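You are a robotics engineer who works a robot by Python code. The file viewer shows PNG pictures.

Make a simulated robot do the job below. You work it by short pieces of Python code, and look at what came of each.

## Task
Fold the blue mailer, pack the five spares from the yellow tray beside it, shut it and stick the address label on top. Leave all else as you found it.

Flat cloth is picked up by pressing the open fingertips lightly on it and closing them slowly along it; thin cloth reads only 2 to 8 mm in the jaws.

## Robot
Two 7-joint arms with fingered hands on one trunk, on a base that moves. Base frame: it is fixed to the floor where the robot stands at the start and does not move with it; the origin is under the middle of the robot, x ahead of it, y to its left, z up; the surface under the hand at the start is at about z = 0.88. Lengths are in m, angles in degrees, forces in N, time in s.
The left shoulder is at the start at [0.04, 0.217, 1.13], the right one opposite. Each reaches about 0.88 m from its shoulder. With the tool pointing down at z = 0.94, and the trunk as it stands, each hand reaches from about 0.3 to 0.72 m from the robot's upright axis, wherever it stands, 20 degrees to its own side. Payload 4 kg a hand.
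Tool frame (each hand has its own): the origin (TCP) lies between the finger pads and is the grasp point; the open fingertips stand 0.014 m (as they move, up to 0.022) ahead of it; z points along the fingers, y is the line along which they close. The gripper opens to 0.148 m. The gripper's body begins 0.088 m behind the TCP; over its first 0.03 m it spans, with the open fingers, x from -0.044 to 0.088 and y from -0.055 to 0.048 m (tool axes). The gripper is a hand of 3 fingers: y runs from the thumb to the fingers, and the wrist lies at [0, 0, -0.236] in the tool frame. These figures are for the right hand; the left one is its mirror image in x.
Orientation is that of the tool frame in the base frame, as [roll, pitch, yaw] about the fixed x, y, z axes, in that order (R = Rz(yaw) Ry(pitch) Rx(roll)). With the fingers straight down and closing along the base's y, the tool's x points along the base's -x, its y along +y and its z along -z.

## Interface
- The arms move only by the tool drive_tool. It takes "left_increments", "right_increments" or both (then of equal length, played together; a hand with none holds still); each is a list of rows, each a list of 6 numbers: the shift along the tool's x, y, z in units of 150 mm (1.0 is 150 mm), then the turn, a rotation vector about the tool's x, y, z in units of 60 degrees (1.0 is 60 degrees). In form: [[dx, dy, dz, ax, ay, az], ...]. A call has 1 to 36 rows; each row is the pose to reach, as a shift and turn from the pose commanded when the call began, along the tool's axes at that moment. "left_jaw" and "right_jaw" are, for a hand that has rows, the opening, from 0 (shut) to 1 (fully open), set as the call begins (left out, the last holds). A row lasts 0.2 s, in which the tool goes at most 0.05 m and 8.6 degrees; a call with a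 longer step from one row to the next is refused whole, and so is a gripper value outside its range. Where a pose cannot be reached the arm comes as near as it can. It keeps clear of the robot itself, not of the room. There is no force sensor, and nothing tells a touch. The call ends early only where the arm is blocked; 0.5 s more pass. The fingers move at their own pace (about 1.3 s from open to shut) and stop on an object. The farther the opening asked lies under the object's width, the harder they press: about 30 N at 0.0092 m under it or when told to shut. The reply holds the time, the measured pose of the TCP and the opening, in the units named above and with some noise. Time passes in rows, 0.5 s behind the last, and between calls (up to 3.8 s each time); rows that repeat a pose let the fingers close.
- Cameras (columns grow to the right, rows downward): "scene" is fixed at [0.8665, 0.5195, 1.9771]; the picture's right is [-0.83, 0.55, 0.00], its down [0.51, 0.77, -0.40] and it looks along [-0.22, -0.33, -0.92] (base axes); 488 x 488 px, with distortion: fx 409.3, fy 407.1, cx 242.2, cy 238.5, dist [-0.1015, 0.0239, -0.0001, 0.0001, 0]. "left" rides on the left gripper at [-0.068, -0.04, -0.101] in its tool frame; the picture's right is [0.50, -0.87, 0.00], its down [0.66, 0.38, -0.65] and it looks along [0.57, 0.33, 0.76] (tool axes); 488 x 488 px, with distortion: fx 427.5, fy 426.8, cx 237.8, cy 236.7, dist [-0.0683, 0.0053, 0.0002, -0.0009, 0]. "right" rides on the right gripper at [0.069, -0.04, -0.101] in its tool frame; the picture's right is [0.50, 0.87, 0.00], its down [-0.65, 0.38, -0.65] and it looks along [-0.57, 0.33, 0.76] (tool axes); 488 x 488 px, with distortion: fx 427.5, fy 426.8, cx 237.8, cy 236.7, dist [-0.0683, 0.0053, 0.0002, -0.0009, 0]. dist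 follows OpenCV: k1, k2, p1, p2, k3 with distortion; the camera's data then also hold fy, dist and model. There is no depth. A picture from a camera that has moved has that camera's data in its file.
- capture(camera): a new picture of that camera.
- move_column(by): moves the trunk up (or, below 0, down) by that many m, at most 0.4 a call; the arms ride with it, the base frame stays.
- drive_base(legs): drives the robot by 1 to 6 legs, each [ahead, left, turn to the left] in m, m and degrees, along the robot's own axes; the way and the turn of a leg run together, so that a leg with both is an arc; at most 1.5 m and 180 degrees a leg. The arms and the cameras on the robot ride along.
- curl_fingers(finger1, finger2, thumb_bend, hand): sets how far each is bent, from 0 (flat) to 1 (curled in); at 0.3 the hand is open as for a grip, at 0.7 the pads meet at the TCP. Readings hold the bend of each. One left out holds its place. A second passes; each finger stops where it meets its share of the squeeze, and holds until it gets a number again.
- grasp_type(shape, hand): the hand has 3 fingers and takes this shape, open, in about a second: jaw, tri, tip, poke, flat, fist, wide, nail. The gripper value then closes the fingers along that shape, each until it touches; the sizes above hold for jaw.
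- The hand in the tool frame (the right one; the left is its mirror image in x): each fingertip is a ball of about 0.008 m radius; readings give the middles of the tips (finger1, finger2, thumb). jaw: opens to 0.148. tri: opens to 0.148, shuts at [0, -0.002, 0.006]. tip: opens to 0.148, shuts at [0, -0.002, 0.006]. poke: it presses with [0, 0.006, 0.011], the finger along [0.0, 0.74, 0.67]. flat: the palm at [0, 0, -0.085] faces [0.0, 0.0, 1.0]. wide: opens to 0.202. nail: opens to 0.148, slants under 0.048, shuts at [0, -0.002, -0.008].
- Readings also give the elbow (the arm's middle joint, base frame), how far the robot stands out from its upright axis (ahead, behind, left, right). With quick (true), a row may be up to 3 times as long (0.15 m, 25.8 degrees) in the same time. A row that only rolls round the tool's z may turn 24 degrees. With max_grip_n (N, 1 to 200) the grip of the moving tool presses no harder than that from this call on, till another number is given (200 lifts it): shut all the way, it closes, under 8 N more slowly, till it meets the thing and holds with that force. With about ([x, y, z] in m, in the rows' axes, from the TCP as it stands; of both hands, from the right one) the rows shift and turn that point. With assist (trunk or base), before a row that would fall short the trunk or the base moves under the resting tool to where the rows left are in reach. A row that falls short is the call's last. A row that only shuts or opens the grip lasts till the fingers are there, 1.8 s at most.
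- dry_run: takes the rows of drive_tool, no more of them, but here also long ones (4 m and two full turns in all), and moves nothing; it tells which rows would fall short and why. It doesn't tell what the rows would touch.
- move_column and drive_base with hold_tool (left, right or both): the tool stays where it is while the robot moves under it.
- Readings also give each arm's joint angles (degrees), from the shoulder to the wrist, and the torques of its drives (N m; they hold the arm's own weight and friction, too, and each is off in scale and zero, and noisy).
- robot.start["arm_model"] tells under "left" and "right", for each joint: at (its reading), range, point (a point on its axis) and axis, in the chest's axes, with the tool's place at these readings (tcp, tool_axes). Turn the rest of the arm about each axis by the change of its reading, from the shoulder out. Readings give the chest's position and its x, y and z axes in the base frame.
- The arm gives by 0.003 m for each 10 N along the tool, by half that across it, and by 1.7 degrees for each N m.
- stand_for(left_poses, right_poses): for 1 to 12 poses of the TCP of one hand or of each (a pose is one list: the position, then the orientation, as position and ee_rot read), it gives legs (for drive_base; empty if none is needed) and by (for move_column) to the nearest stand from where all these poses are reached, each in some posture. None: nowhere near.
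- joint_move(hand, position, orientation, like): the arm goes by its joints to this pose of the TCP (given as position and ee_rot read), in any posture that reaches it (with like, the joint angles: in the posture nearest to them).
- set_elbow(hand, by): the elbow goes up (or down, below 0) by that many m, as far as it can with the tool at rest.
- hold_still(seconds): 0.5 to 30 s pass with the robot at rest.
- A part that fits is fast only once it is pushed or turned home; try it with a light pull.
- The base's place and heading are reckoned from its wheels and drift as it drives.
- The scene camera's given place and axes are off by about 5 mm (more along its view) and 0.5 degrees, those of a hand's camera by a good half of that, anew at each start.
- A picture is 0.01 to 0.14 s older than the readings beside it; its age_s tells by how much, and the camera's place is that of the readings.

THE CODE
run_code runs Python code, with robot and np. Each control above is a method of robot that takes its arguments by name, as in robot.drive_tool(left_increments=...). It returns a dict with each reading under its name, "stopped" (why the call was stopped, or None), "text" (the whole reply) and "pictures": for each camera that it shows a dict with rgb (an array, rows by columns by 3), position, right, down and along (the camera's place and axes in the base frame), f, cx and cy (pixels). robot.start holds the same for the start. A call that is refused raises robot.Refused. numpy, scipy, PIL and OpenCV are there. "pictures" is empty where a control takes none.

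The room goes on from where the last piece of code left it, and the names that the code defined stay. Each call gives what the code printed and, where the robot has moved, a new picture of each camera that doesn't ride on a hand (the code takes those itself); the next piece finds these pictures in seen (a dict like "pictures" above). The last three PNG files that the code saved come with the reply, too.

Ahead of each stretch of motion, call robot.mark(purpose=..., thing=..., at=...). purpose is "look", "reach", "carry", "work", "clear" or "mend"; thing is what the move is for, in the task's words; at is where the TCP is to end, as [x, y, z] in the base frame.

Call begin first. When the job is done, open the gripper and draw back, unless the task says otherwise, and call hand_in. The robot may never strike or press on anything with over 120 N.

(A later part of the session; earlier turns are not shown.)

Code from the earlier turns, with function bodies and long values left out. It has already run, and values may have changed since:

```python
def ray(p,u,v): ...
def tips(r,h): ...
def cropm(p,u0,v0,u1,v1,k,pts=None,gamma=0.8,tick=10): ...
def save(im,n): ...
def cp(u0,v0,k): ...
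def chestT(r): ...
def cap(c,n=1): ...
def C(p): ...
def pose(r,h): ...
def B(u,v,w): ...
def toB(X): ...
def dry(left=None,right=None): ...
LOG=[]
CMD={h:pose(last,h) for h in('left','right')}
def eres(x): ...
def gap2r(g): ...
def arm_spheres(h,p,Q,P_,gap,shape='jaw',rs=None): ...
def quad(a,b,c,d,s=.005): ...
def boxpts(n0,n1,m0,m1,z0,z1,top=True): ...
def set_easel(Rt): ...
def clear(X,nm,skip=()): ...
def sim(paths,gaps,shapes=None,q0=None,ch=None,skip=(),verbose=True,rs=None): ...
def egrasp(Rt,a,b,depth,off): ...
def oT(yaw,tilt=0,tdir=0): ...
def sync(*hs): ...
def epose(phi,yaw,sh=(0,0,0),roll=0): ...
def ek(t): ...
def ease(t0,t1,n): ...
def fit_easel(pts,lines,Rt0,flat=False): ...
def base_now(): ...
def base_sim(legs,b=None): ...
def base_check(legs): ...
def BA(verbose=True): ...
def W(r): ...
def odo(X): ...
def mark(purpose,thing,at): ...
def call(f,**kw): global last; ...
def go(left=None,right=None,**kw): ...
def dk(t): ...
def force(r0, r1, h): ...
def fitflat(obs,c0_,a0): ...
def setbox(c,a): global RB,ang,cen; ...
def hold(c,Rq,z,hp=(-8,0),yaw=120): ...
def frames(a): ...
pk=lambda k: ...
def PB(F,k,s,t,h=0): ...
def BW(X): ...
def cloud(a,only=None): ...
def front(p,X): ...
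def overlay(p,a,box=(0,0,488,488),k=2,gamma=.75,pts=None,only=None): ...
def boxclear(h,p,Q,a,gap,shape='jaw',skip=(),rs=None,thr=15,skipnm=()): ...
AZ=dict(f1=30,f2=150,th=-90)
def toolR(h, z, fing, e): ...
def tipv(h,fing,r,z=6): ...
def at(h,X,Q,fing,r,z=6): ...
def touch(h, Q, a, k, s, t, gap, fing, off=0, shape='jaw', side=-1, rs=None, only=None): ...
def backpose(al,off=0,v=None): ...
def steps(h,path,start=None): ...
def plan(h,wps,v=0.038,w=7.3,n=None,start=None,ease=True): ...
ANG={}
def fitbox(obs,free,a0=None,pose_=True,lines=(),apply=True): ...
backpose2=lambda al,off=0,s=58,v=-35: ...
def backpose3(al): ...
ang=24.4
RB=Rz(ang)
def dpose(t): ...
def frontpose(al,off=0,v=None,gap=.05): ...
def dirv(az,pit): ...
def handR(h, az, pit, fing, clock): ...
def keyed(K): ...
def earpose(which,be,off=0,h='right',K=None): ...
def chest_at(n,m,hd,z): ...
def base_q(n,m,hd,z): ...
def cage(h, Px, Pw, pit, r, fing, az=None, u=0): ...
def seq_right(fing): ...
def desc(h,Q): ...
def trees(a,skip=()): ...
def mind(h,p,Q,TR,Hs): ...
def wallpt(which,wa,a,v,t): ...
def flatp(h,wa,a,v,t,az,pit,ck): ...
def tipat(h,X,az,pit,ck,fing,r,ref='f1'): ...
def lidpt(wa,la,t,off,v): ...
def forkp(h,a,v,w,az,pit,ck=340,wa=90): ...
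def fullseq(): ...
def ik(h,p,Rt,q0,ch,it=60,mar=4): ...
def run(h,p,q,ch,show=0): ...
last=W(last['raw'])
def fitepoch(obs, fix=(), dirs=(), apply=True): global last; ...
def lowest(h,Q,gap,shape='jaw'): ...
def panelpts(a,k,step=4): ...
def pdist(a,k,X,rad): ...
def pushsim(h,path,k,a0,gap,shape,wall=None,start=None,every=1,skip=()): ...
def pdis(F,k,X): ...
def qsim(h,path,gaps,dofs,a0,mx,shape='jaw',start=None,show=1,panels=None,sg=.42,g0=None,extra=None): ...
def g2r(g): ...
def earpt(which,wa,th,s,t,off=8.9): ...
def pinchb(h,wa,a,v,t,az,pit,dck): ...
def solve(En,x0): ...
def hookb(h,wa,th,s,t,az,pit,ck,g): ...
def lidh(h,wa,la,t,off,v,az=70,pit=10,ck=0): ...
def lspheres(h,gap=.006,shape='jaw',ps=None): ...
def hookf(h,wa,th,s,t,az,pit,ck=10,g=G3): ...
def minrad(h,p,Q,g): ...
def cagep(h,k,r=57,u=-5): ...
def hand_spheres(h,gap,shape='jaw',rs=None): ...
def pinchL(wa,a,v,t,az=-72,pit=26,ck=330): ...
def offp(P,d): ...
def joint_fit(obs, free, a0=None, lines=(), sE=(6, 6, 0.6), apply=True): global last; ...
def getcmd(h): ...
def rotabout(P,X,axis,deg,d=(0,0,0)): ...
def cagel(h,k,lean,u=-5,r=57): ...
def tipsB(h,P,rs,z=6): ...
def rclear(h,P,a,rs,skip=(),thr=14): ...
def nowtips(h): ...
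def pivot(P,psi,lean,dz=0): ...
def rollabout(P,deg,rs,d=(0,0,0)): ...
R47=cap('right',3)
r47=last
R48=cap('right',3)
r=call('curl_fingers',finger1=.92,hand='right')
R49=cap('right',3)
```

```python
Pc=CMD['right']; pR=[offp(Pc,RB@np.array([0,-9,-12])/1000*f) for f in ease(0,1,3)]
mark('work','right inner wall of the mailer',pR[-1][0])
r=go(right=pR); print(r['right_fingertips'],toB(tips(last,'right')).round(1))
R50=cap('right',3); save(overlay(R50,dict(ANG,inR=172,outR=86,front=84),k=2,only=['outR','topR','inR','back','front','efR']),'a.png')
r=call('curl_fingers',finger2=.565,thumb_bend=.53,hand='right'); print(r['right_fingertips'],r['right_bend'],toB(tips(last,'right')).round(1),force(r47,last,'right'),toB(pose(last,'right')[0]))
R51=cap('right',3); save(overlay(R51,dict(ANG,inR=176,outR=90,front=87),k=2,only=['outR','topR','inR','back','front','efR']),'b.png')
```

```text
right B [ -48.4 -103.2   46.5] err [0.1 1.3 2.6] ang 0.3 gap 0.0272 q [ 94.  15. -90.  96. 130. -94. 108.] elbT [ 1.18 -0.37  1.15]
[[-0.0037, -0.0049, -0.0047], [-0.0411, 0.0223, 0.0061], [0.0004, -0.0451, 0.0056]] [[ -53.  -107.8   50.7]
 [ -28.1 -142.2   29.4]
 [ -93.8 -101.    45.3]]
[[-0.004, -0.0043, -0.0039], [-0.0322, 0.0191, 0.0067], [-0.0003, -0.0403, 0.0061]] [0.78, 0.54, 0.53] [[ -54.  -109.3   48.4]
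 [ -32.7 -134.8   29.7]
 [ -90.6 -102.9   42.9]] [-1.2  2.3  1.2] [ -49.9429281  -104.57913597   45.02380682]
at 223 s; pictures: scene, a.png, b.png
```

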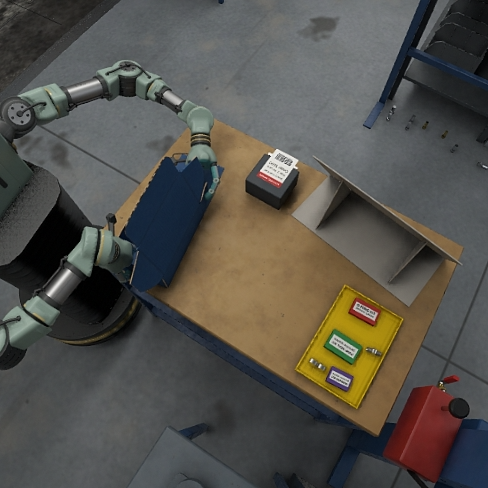

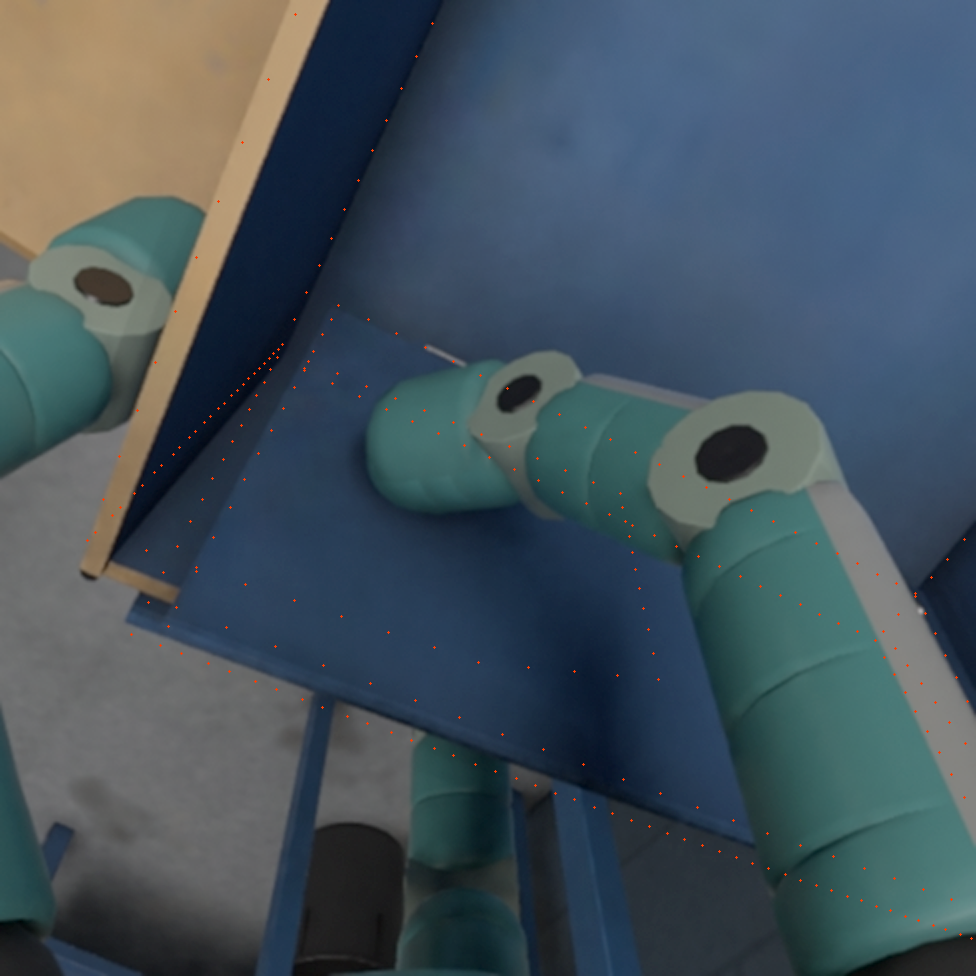

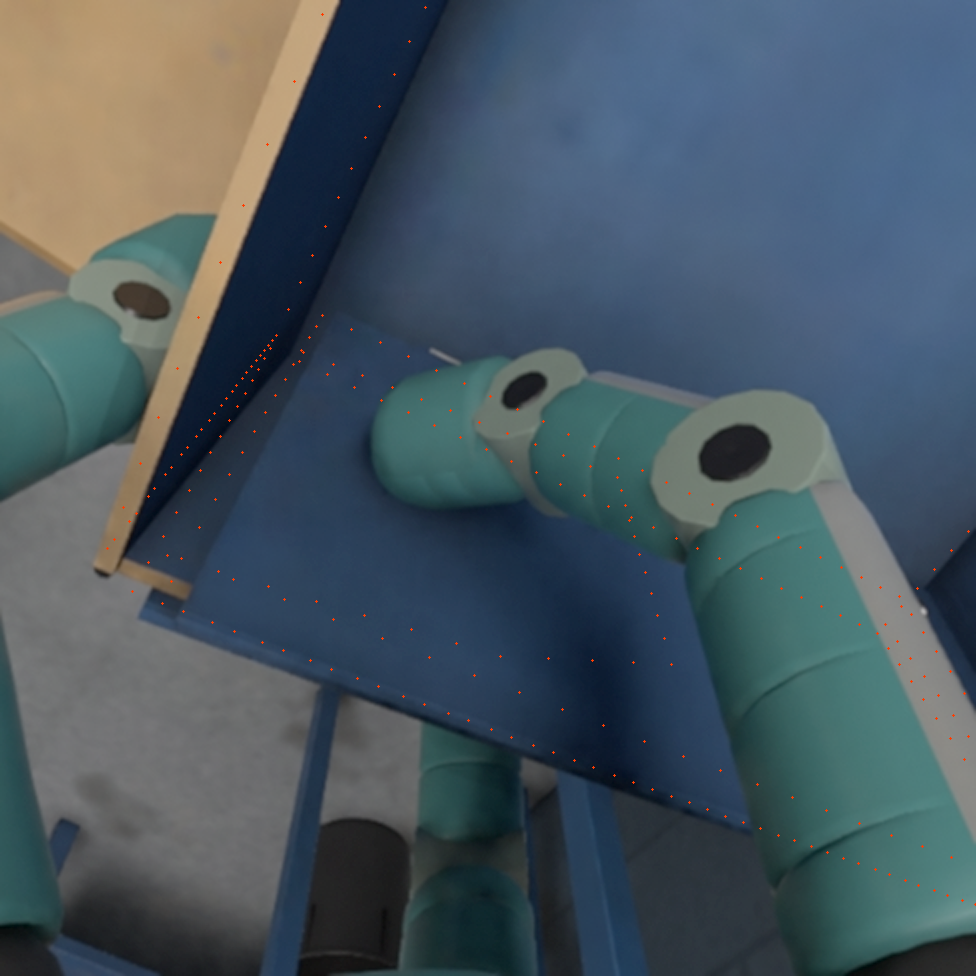

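```python
from PIL import Image
ps=cap('scene',4); pr=cap('right',3); pl=cap('left',3)
print(type(ps), ps.keys())
def sv(a,name):
    Image.fromarray(np.clip(a,0,255).astype(np.uint8)).save(name)
import cv2
sv(cv2.resize(ps['rgb'].astype(np.float32),None,fx=2,fy=2,interpolation=cv2.INTER_CUBIC),'s.png')
sv(cv2.resize(pr['rgb'].astype(np.float32),None,fx=2,fy=2,interpolation=cv2.INTER_CUBIC),'r.png')
sv(cv2.resize(pl['rgb'].astype(np.float32),None,fx=2,fy=2,interpolation=cv2.INTER_CUBIC),'l.png')
```

```text
<class 'dict'> dict_keys(['position', 'right', 'down', 'along', 'f', 'cx', 'cy', 'fy', 'dist', 'model', 'age_s', 'rgb', 'cam', 'ep'])
at 223 s; pictures: s.png, r.png, l.png
```

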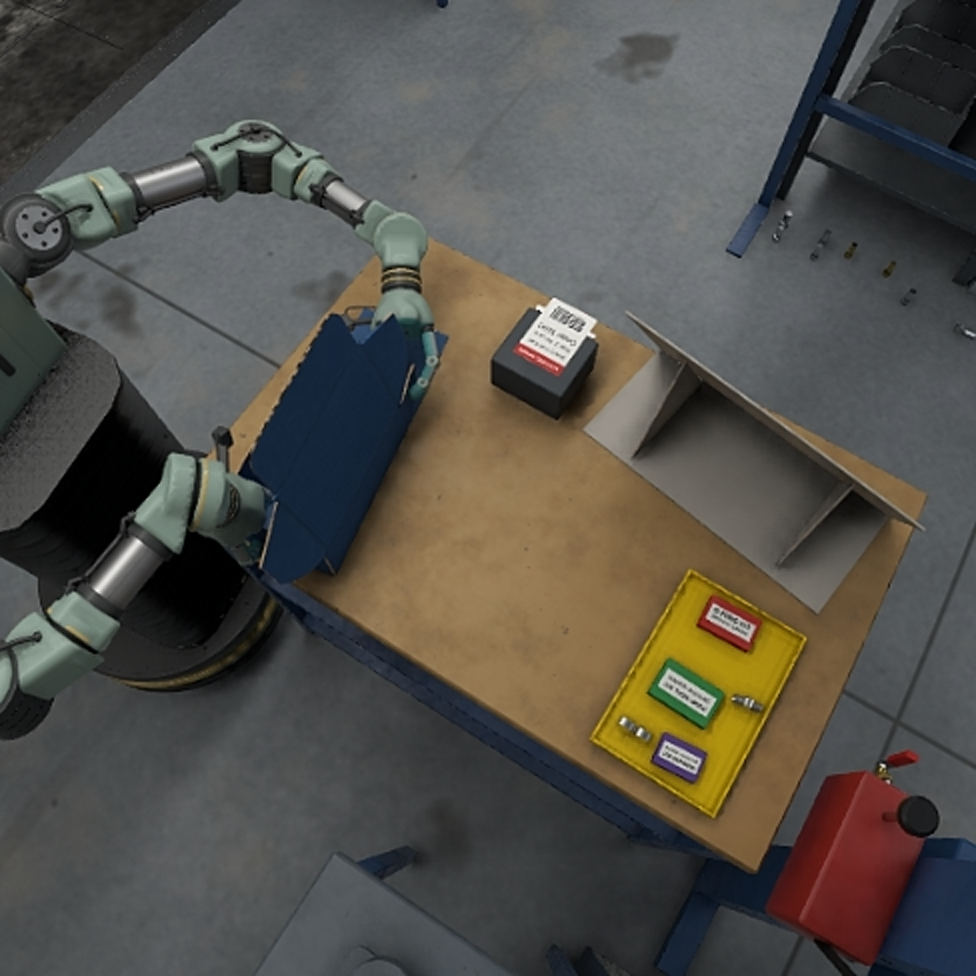

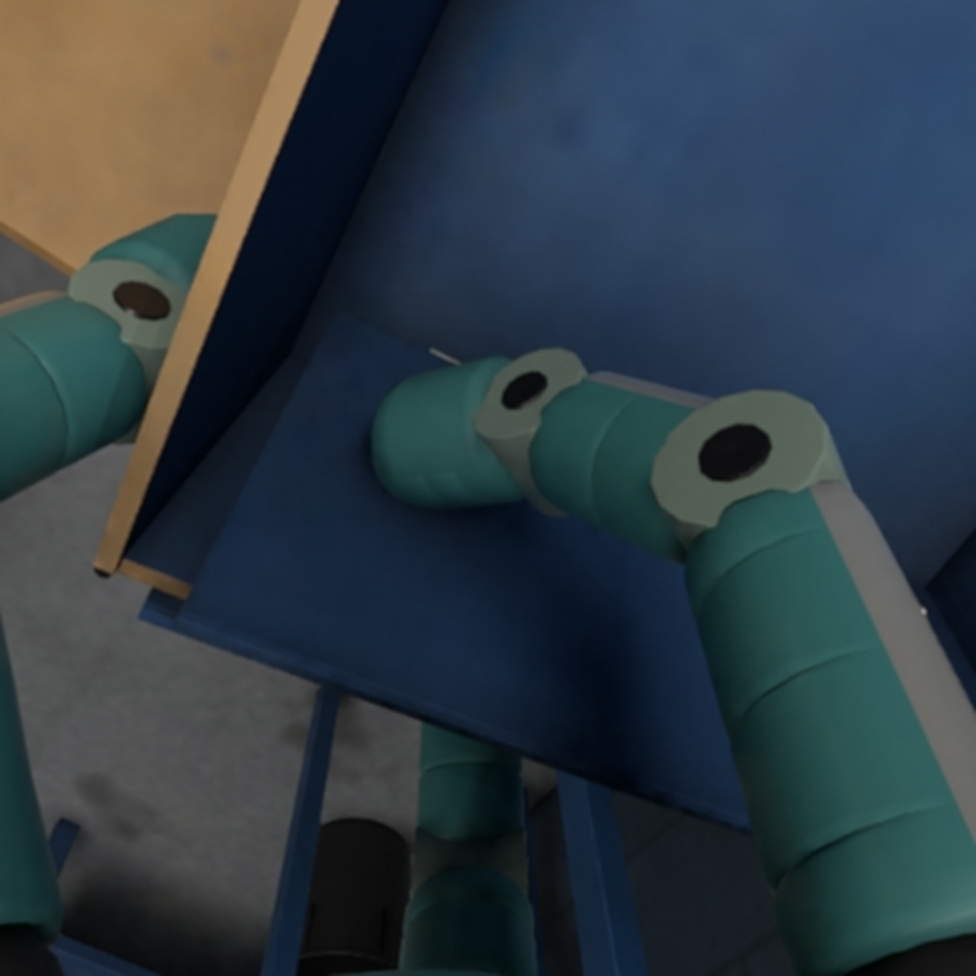

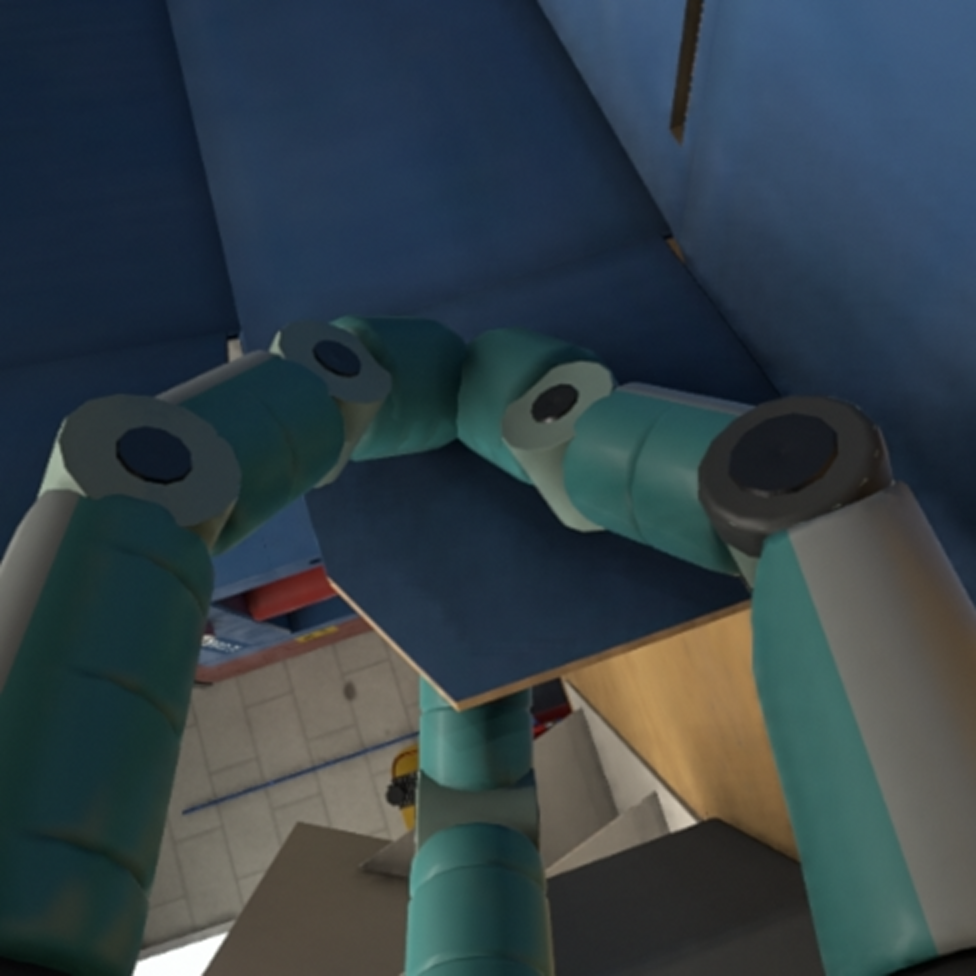

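```python
A=dict(ANG); A.update(back=88,front=85,ebR=90,efR=90,outR=90,inR=173)
pr=cap('right',6)
im=overlay(pr,A,(0,0,488,488),2,.55,only=['base','front','inR','outR','topR','efR','back'])
save(im,'a.png')
im=cropm(pr,130,110,330,260,5,None,.5); save(im,'b.png')
im=cropm(pr,20,230,200,380,5,None,.5); save(im,'c.png')
print(toB(C(pr)['position']).round(1), (C(pr)['along']@RB).round(2))
print(toB(nowtips('right')).round(1), toB(tips(last,'right')).round(1))
```

```text
[-73.2 -57.  163.7] [ 0.24 -0.39 -0.89]
[[ -53.2 -109.3   47.9]
 [ -31.7 -133.1   28.9]
 [ -89.3 -102.2   42.9]] [[ -54.  -109.3   48.4]
 [ -32.7 -134.8   29.7]
 [ -90.6 -102.9   42.9]]
at 223 s; pictures: scene, a.png, b.png, c.png
```

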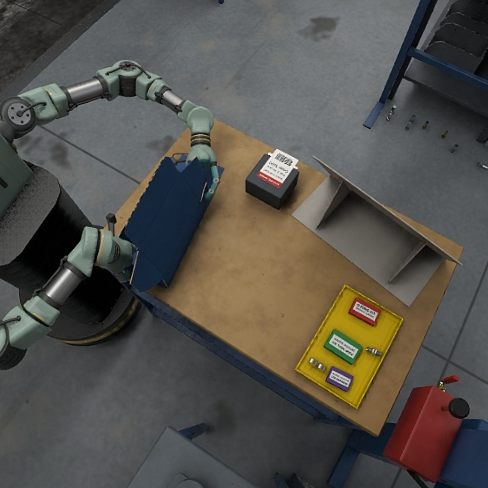

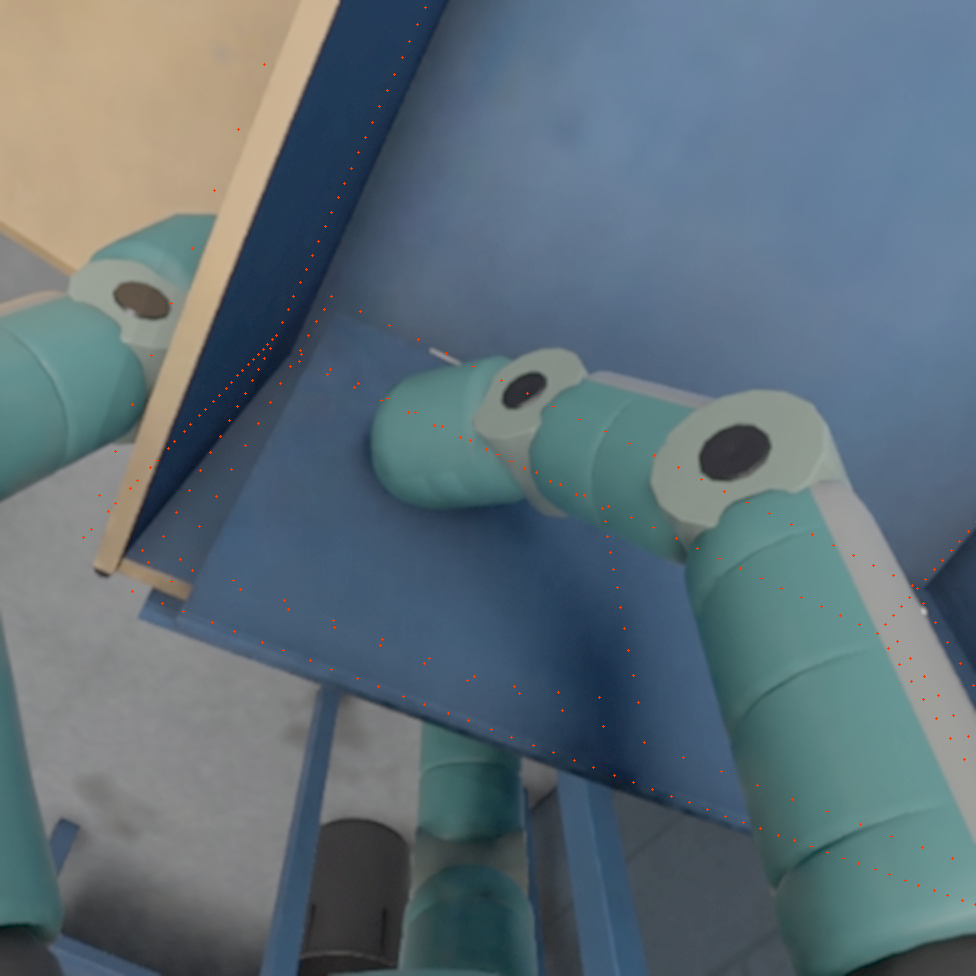

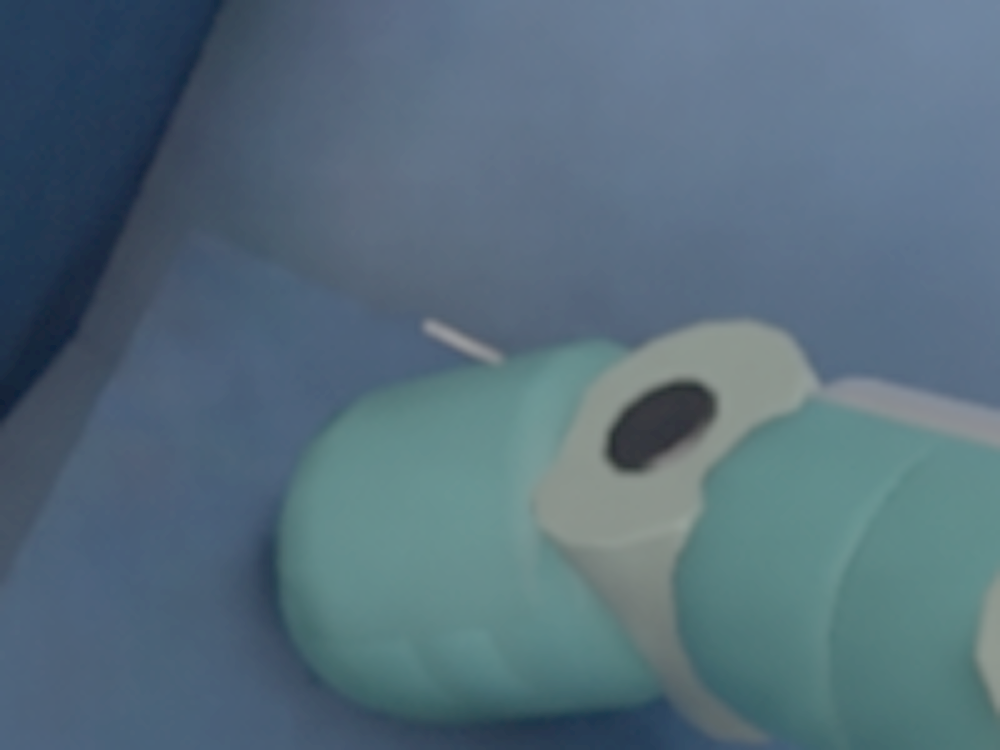

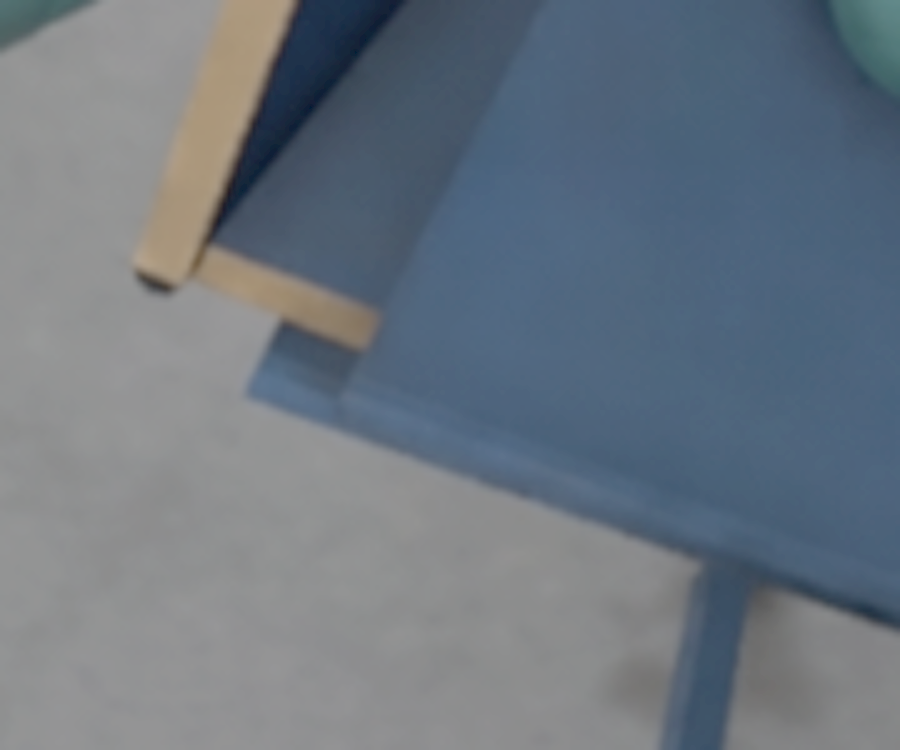

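```python
print([ (l['time_s'], [x for x in l['text'].split('\n') if 'click' in x.lower()]) for l in LOG if 'click' in l['text'].lower()])
def frames(a):
    g=lambda k: np.radians(a.get(k,0)); U,V,Wz=np.eye(3); F={}
    def fold(o,e1,e2,n,t): return (np.array(o,float),e1*np.cos(t)+n*np.sin(t),e2,n*np.cos(t)-e1*np.sin(t))
    F['base']=(np.zeros(3),U,V,Wz)
    F['front']=fold([-79.5,0,0],-U,V,Wz,g('front')); F['back']=fold([79.5,0,0],U,V,Wz,g('back'))
    o,e1,e2,n=F['back']; F['lid']=fold(o+83.5*e1,e1,e2,n,g('lid'))
    o,e1,e2,n=F['lid']; F['tuck']=fold(o+154*e1,e1,e2,n,g('tuck'))
    for s_,sg in(('L',1),('R',-1)):
        for k,w in(('front','ef'),('back','eb')):
            o,e1,e2,n=F[k]; F[w+s_]=fold(o+sg*120*V,sg*V,e1,n,g(w+s_))
        o,e1,e2,n=F['lid']; F['dust'+s_]=fold(o+sg*112*V,sg*V,e1,n,g('dust'+s_))
        F['out'+s_]=fold([0,sg*123,0],sg*V,U,Wz,g('out'+s_))
        o,e1,e2,n=F['out'+s_]; F['top'+s_]=fold(o+84*e1,e1,e2,n,g('in'+s_)/2+g('sk'+s_))
        o,e1,e2,n=F['top'+s_]; F['in'+s_]=fold(o+7*e1,e1,e2,n,g('in'+s_)/2-g('sk'+s_))
    return F
def enh(p,box,k,lo=1,hi=99.5,g=.8):
    u0,v0,u1,v1=box; im=cv2.resize(p['rgb'][v0:v1,u0:u1].astype(np.float32),None,fx=k,fy=k,interpolation=cv2.INTER_CUBIC)
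    a,b=np.percentile(im,lo),np.percentile(im,hi); return (255*np.clip((im-a)/(b-a),0,1)**g).astype(np.uint8)
pr=cap('right',12)
save(enh(pr,(40,270,140,340),10,1,85),'a.png'); save(enh(pr,(130,130,230,200),10,1,80),'b.png'); save(enh(pr,(250,330,400,430),7,1,80),'c.png')
```

```text
[]
at 223 s; pictures: a.png, b.png, c.png
```

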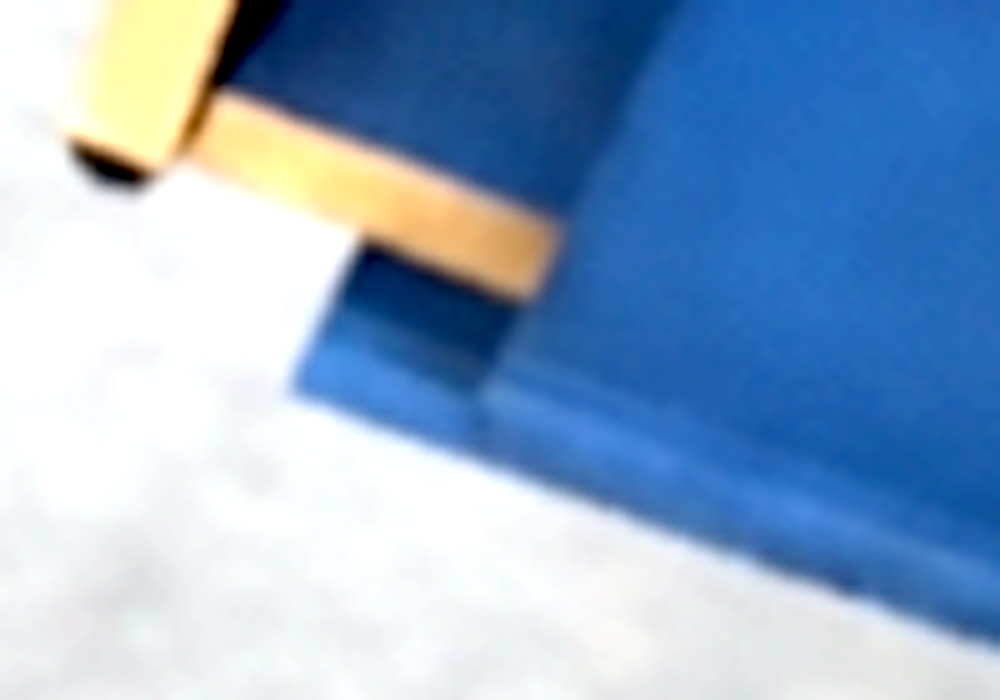

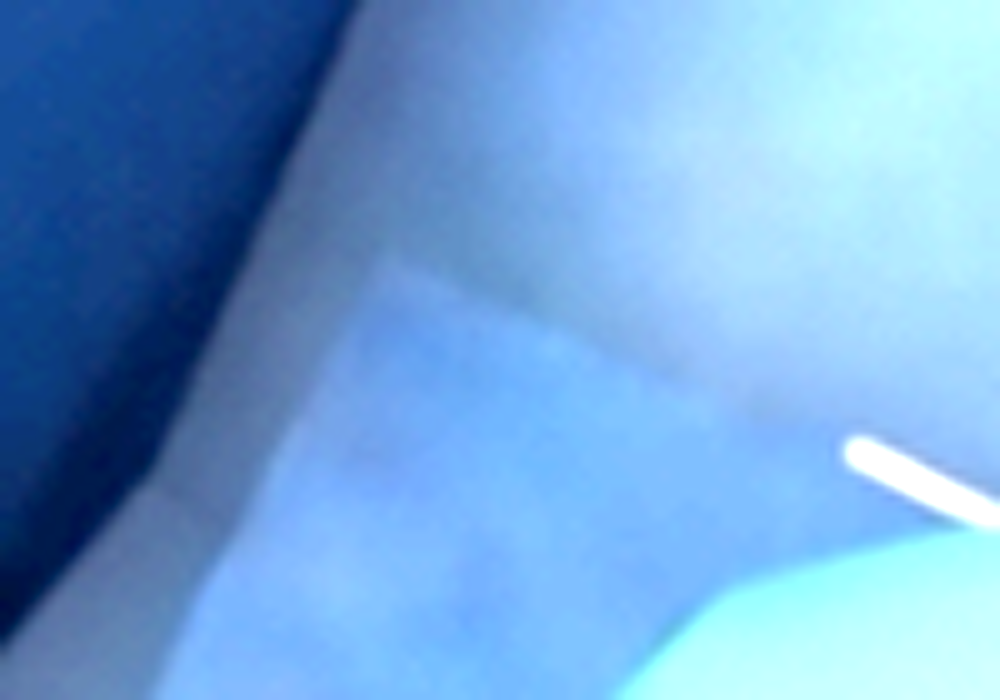

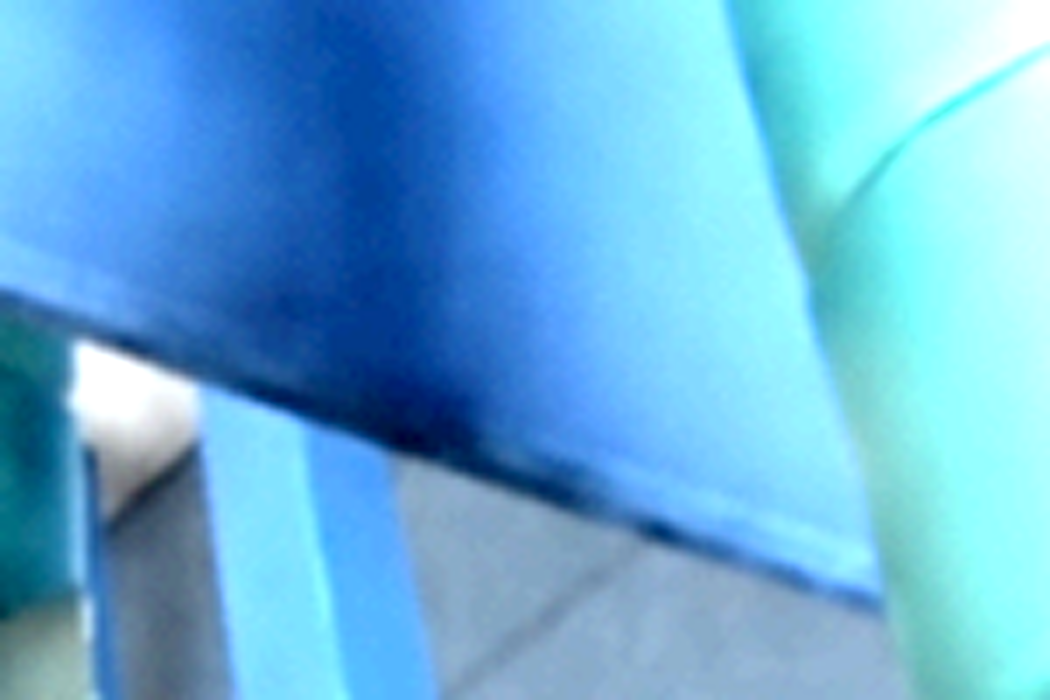

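```python
ca=cp(40,270,10); cb=cp(130,130,10); cc=cp(250,330,7); c2_=cp(0,0,2)
P=C(pr)
def onplane(p,uv,axis,val):
    o=toB(p['position']); d=ray(p,*uv)@RB; t=(val-o[axis])/d[axis]; return o+t*d
print('base corner w=1',onplane(P,cb(150,485),2,1).round(1))
print('front crease',onplane(P,cb(360,0),2,0).round(1), onplane(P,c2_(447,0),2,0).round(1))
print('back crease',onplane(P,c2_(927,588),2,0).round(1), onplane(P,c2_(975,530),2,0).round(1))
for w in (0,2,4,6,8): print('in bottom',w,onplane(P,cb(385,255),2,w).round(1),onplane(P,cb(720,412),2,w).round(1))
for w in (82,84,86): print('out top',w,onplane(P,ca(292,385),2,w).round(1),onplane(P,ca(480,455),2,w).round(1))
for w in (84,87,90): print('in top',w,onplane(P,ca(485,400),2,w).round(1),onplane(P,cc(875,560),2,w).round(1),onplane(P,cc(880,610),2,w).round(1))
for w in (80,82,83): print('ear top',w,onplane(P,ca(220,90),2,w).round(1),onplane(P,ca(560,228),2,w).round(1),onplane(P,ca(525,305),2,w).round(1),'front top',onplane(P,ca(160,165),2,w).round(1),onplane(P,ca(65,130),2,w).round(1),onplane(P,c2_(340,0),2,w).round(1))
```

```text
base corner w=1 [ -75.3 -122.5    1. ]
front crease [ -75.8 -101.1    0. ] [-76.7 -51.2   0. ]
back crease [  81.7 -106.9    0. ] [ 81. -89.   0.]
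in bottom 0 [ -70.8 -109.9    0. ] [ -56.4 -109.7    0. ]
in bottom 2 [ -70.9 -109.3    2. ] [ -56.6 -109.     2. ]
in bottom 4 [ -70.9 -108.6    4. ] [ -56.8 -108.4    4. ]
in bottom 6 [ -70.9 -108.     6. ] [ -57.  -107.7    6. ]
in bottom 8 [ -71.  -107.3    8. ] [ -57.2 -107.1    8. ]
out top 82 [ -77.9 -127.9   82. ] [ -73.3 -127.8   82. ]
out top 84 [ -77.8 -126.1   84. ] [ -73.3 -126.1   84. ]
out top 86 [ -77.7 -124.4   86. ] [ -73.3 -124.3   86. ]
in top 84 [ -73.7 -124.5   84. ] [   6.7 -122.2   84. ] [   8.6 -124.5   84. ]
in top 87 [ -73.7 -122.    87. ] [   3.7 -119.8   87. ] [   5.6 -122.    87. ]
in top 90 [ -73.7 -119.4   90. ] [   0.6 -117.3   90. ] [   2.5 -119.4   90. ]
ear top 80 [ -82.1 -122.2   80. ] [ -73.8 -122.3   80. ] [ -73.8 -124.8   80. ] front top [ -82.7 -124.9   80. ] [ -85. -125.   80.] [-83.2 -58.4  80. ]
ear top 82 [ -81.9 -120.7   82. ] [ -73.8 -120.7   82. ] [ -73.8 -123.1   82. ] front top [ -82.5 -123.3   82. ] [ -84.7 -123.3   82. ] [-82.9 -58.3  82. ]
ear top 83 [ -81.8 -119.9   83. ] [ -73.7 -119.9   83. ] [ -73.8 -122.3   83. ] front top [ -82.4 -122.5   83. ] [ -84.6 -122.5   83. ] [-82.8 -58.3  83. ]
at 223 s; pictures: none, as the robot has not moved
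```

```python
setbox(B(2.6,-1.8,0),ang)
ANG.update(back=88,front=85.5,ebR=90,efR=90,outR=90,inR=172,skR=-40)
def tl(h): return np.array(last[h+'_fingertips'])
def tB(P,T): return toB(P[0]+T@P[1].T)
T0=tl('right'); P0=CMD['right']; X0=tB(P0,T0); print(X0.round(1), desc('right',P0[1]))
def mv(P,T,lean,pit,d,piv=0):
    X=tB(P,T)[piv]; P1=rotabout(P,X,(0,1,0),-lean); return rotabout(P1,X,(1,0,0),-pit,d)
def rs_of(T): return [float(T[i,:2]@[np.cos(np.radians(AZ[f])),np.sin(np.radians(AZ[f]))]*1000) for i,f in enumerate(('f1','f2','th'))]
PA=mv(P0,T0,9,16,(2,1,-15)); PB_=mv(P0,T0,11,30,(3,1.5,-25)); PC=mv(P0,T0,11,38,(3,-5,-25))
for P_ in (P0,PA,PB_,PC):
    print(tB(P_,T0).round(1).tolist(),desc('right',P_[1]),rclear('right',P_,ANG,rs_of(T0),thr=25))
path=plan('right',[PA,PB_,PC],v=.006,w=4)
sim({'right':path},{'right':.05},rs={'right':rs_of(T0)}); run('right',path,last['right_joint angles'],chestT(last),3); dry(right=path)
```

```text
box T [ 0.745  -0.3358  0.8821] yaw T 100.12
[[ -55.2 -107.4   47.2]
 [ -33.8 -132.8   28.5]
 [ -91.8 -101.    41.5]] (110, 76, {'th': 292, 'f1': 52, 'f2': 172})
[[-55.2, -107.4, 47.2], [-33.8, -132.8, 28.5], [-91.8, -101.0, 41.5]] (110, 76, {'th': 292, 'f1': 52, 'f2': 172}) base:23f2tip front:-0thtip tuck:24wrist efR:4f2tip outR:1f2tip topR:14f1 inR:-5f1tip
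[[-53.2, -106.4, 32.2], [-29.1, -135.0, 24.7], [-88.5, -103.3, 19.5]] (-36, 85, {'th': 144, 'f1': 264, 'f2': 24}) base:13thtip front:-2thtip efR:4f1tip outR:3f2tip topR:9f2 inR:-8f1tip
[[-52.2, -105.9, 22.2], [-27.6, -135.0, 22.6], [-87.0, -106.6, 8.1]] (-70, 72, {'th': 108, 'f1': 228, 'f2': 348}) base:3thtip front:-2thtip efR:2f2 ebR:24f2 outR:-4f2 topR:-5f2 inR:-6f1
[[-52.2, -112.4, 22.2], [-27.6, -141.1, 26.6], [-87.0, -115.1, 8.3]] (-76, 64, {'th': 102, 'f1': 222, 'f2': 342}) base:3thtip front:-4cam efR:-5f1tip ebR:25f2 outR:-5f2 topR:-6f2 inR:-7f1
right 13 rows err 0.0001 q [ 104.   -9. -110.   85.  137. -115.  124.] elb [ 1.03 -0.41  1.2 ] wr [ 0.77 -0.41  1.11]
   r-table 2 thtip@10
    0 [ -51. -103.   42.] (109, 78) [ 94.  14. -91.  96. 129. -94. 108.] 0.000 elb [-117. -417.  273.]
    3 [ -49. -102.   34.] (70, 87) [ 98.   9. -96.  96. 126. -98. 114.] 0.000 elb [-114. -385.  293.]
    6 [ -48. -103.   25.] (-56, 82) [ 101.    3. -101.   94.  127. -103.  119.] 0.000 elb [-113. -346.  308.]
    9 [ -48. -103.   18.] (-70, 72) [ 102.   -4. -107.   89.  132. -109.  121.] 0.000 elb [-117. -300.  316.]
    12 [ -48. -110.   17.] (-76, 64) [ 103.   -9. -110.   84.  137. -115.  123.] 0.000 elb [-122. -272.  319.]
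  err 0.0001 min [  94.   -9. -110.   84.  126. -115.  108.] max [103.  14. -91.  96. 137. -94. 123.]
DRY: ok
at 223 s; pictures: scene
```

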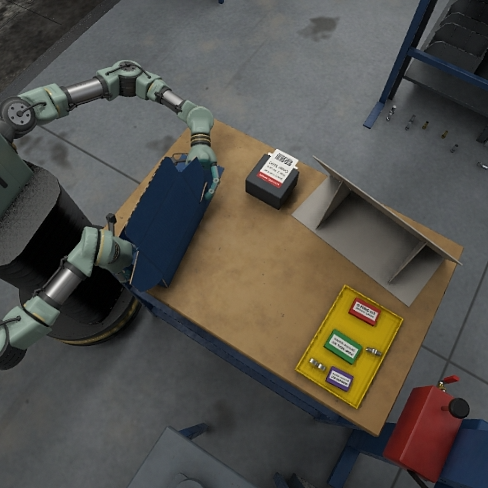

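```python
setbox(B(0,-2.5,0),ang)
T0=tl('right'); P0=CMD['right']
for lean,pit,d in [(0,0,(0,0,0)),(6,14,(1,1,-14)),(6,20,(1,1.5,-22)),(6,24,(1,1.5,-24)),(6,28,(1,-3,-24)),(8,22,(2,1.5,-24)),(8,28,(2,-5,-24))]:
    P_=mv(P0,T0,lean,pit,d); print(lean,pit,tB(P_,T0).round(1).tolist(),rclear('right',P_,ANG,rs_of(T0),thr=25))
print(rs_of(T0))
Hs,nm=hand_spheres('right',.05,'jaw',rs_of(T0)); P_=mv(P0,T0,6,22,(1,1.5,-24)); X=tB(P_,Hs[:,:3])
for x,n in zip(X,nm):
    if n.startswith('f2') or n=='cam': print(n,x.round(0))
```

```text
box T [ 0.7475 -0.3353  0.8821] yaw T 100.12
0 0 [[-55.2, -104.9, 47.2], [-33.8, -130.3, 28.5], [-91.8, -98.5, 41.5]] base:22f2tip front:-0thtip tuck:23wrist efR:1f2tip outR:-2f2tip topR:16f1 inR:-2f1tip
6 14 [[-54.2, -103.9, 33.2], [-30.9, -132.5, 23.5], [-90.0, -100.0, 22.4]] base:15f1tip front:-1thtip efR:3f2tip outR:0f2tip topR:8f2 inR:-5f1tip
6 20 [[-54.2, -103.4, 25.2], [-30.9, -132.8, 18.6], [-90.0, -100.6, 14.1]] base:8f1tip front:-0thtip efR:3f2tip outR:0f2 topR:0f2 inR:-7f1tip
6 24 [[-54.2, -103.4, 23.2], [-30.9, -133.2, 18.6], [-90.0, -101.4, 11.9]] base:6f1tip front:-1th efR:3f2 outR:-4f2 topR:-4f2 inR:-8f1tip
6 28 [[-54.2, -107.9, 23.2], [-30.9, -138.0, 20.7], [-90.0, -106.7, 11.8]] base:6f1tip front:-2th efR:1f1tip outR:-3f2 topR:-3f2 inR:-8f1
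8 22 [[-53.2, -103.4, 23.2], [-29.4, -132.7, 18.4], [-88.6, -101.5, 10.8]] base:6f1tip front:-1thtip efR:3f2tip outR:-2f2 topR:-2f2 inR:-8f1tip
8 28 [[-53.2, -109.9, 23.2], [-29.4, -139.6, 21.5], [-88.6, -109.3, 10.7]] base:6thtip front:-1th efR:-1f1tip outR:-1f2 topR:-1f2 inR:-10f1
[-5.614101615137755, 37.436018001858926, 40.300000000000004]
f2 [ -36. -114.  110.]
f2 [ -33. -120.  103.]
f2 [ -30. -125.   95.]
f2 [ -28. -131.   87.]
f2 [ -25. -137.   79.]
f2 [ -22. -143.   72.]
f2 [ -24. -141.   64.]
f2 [ -25. -140.   56.]
f2 [ -26. -139.   48.]
f2 [ -27. -138.   40.]
f2 [ -29. -136.   33.]
f2 [ -30. -135.   26.]
f2tip [ -31. -133.   18.]
cam [-93. -10. 115.]
cam [-82. -30. 129.]
at 223 s; pictures: none, as the robot has not moved
```

```python
P1=mv(P0,T0,6,21,(1,1.2,-23))
path=plan('right',[P1],v=.005,w=4); print(len(path))
mark('work','right inner wall of the blue mailer',P1[0])
r0=last
go(right=path,max_grip_n=40)
print(toB(tips(last,'right')).round(1), last['right_bend'], force(r0,last,'right'), toB(pose(last,'left')[0]).round(1))
pr=cap('right',6); save(overlay(pr,ANG,(0,0,488,488),2,.55,only=['base','front','inR','outR','topR','back']),'a.png')
```

```text
8
right B [-49.7 -99.5  21.4] err [0.2 0.7 1.6] ang 0.5 gap 0.0223 q [ 101.    2. -102.   91.  132. -104.  118.] elbT [ 1.1  -0.39  1.19]
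[[ -55.7 -103.5   27.4]
 [ -37.5 -131.    20.6]
 [ -89.6 -100.1   13. ]] [0.79, 0.56, 0.55] [ 1.7  2.7 -2.9] [ 60.1 157.3  49. ]
at 226 s; pictures: scene, a.png
```

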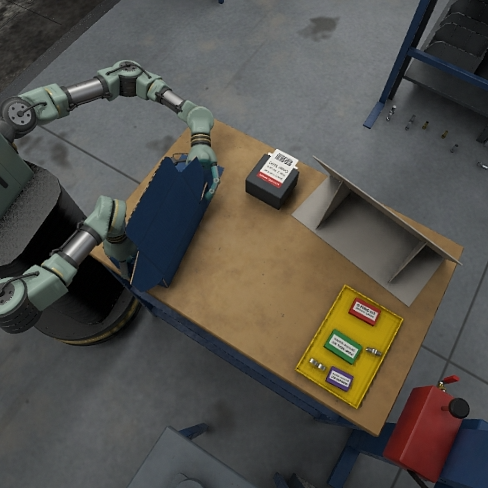

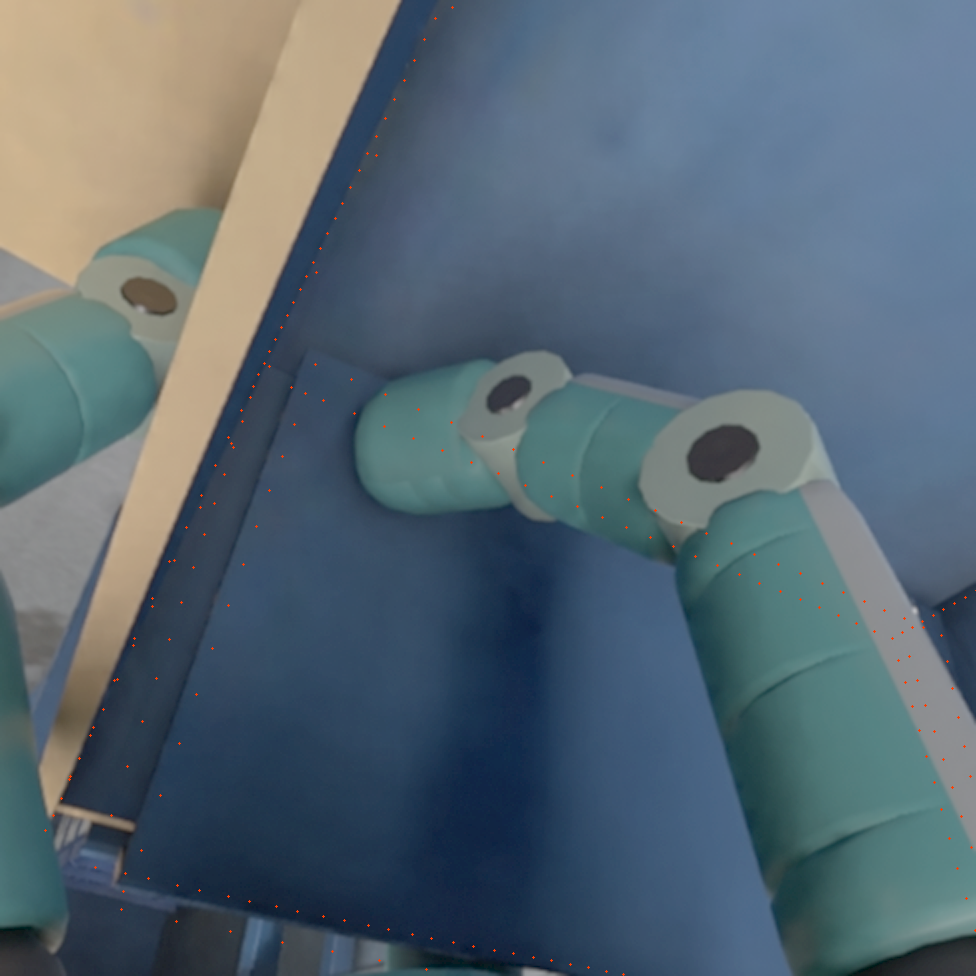

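```python
pr=cap('right',12); P=C(pr)
save(enh(pr,(110,150,210,220),10,1,80),'b.png'); save(enh(pr,(10,380,110,470),10,1,97),'a.png'); save(enh(pr,(430,260,488,340),10,1,80),'c.png')
print(toB(P['position']).round(1))
print('ear foot',onplane(P,c2_(270,366),2,1).round(1),onplane(P,c2_(294,374),2,1).round(1))
for w in (0,4,6): print('in bottom',w,onplane(P,c2_(308,350),2,w).round(1),onplane(P,c2_(385,378),2,w).round(1))
for w in (84,87,90): print('in top',w,onplane(P,c2_(120,880),2,w).round(1),onplane(P,c2_(520,968),2,w).round(1))
for w in (80,82): print('ear top',w,onplane(P,c2_(62,805),2,w).round(1),onplane(P,c2_(134,824),2,w).round(1))
```

```text
[-88.7 -14.1 111.6]
ear foot [ -78.4 -119.2    1. ] [ -74.1 -118.8    1. ]
in bottom 0 [ -73.8 -113.2    0. ] [ -59.8 -112.1    0. ]
in bottom 4 [ -74.3 -109.7    4. ] [ -60.8 -108.6    4. ]
in bottom 6 [ -74.6 -107.9    6. ] [ -61.3 -106.8    6. ]
in top 84 [ -76.  -126.3   84. ] [ -19.1 -129.9   84. ]
in top 87 [ -77.4 -114.1   87. ] [ -26.7 -117.3   87. ]
in top 90 [ -78.8 -101.9   90. ] [ -34.3 -104.7   90. ]
ear top 80 [ -85.3 -117.4   80. ] [ -77.2 -117.9   80. ]
ear top 82 [ -85.5 -110.9   82. ] [ -78.  -111.3   82. ]
at 226 s; pictures: b.png, a.png, c.png
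```

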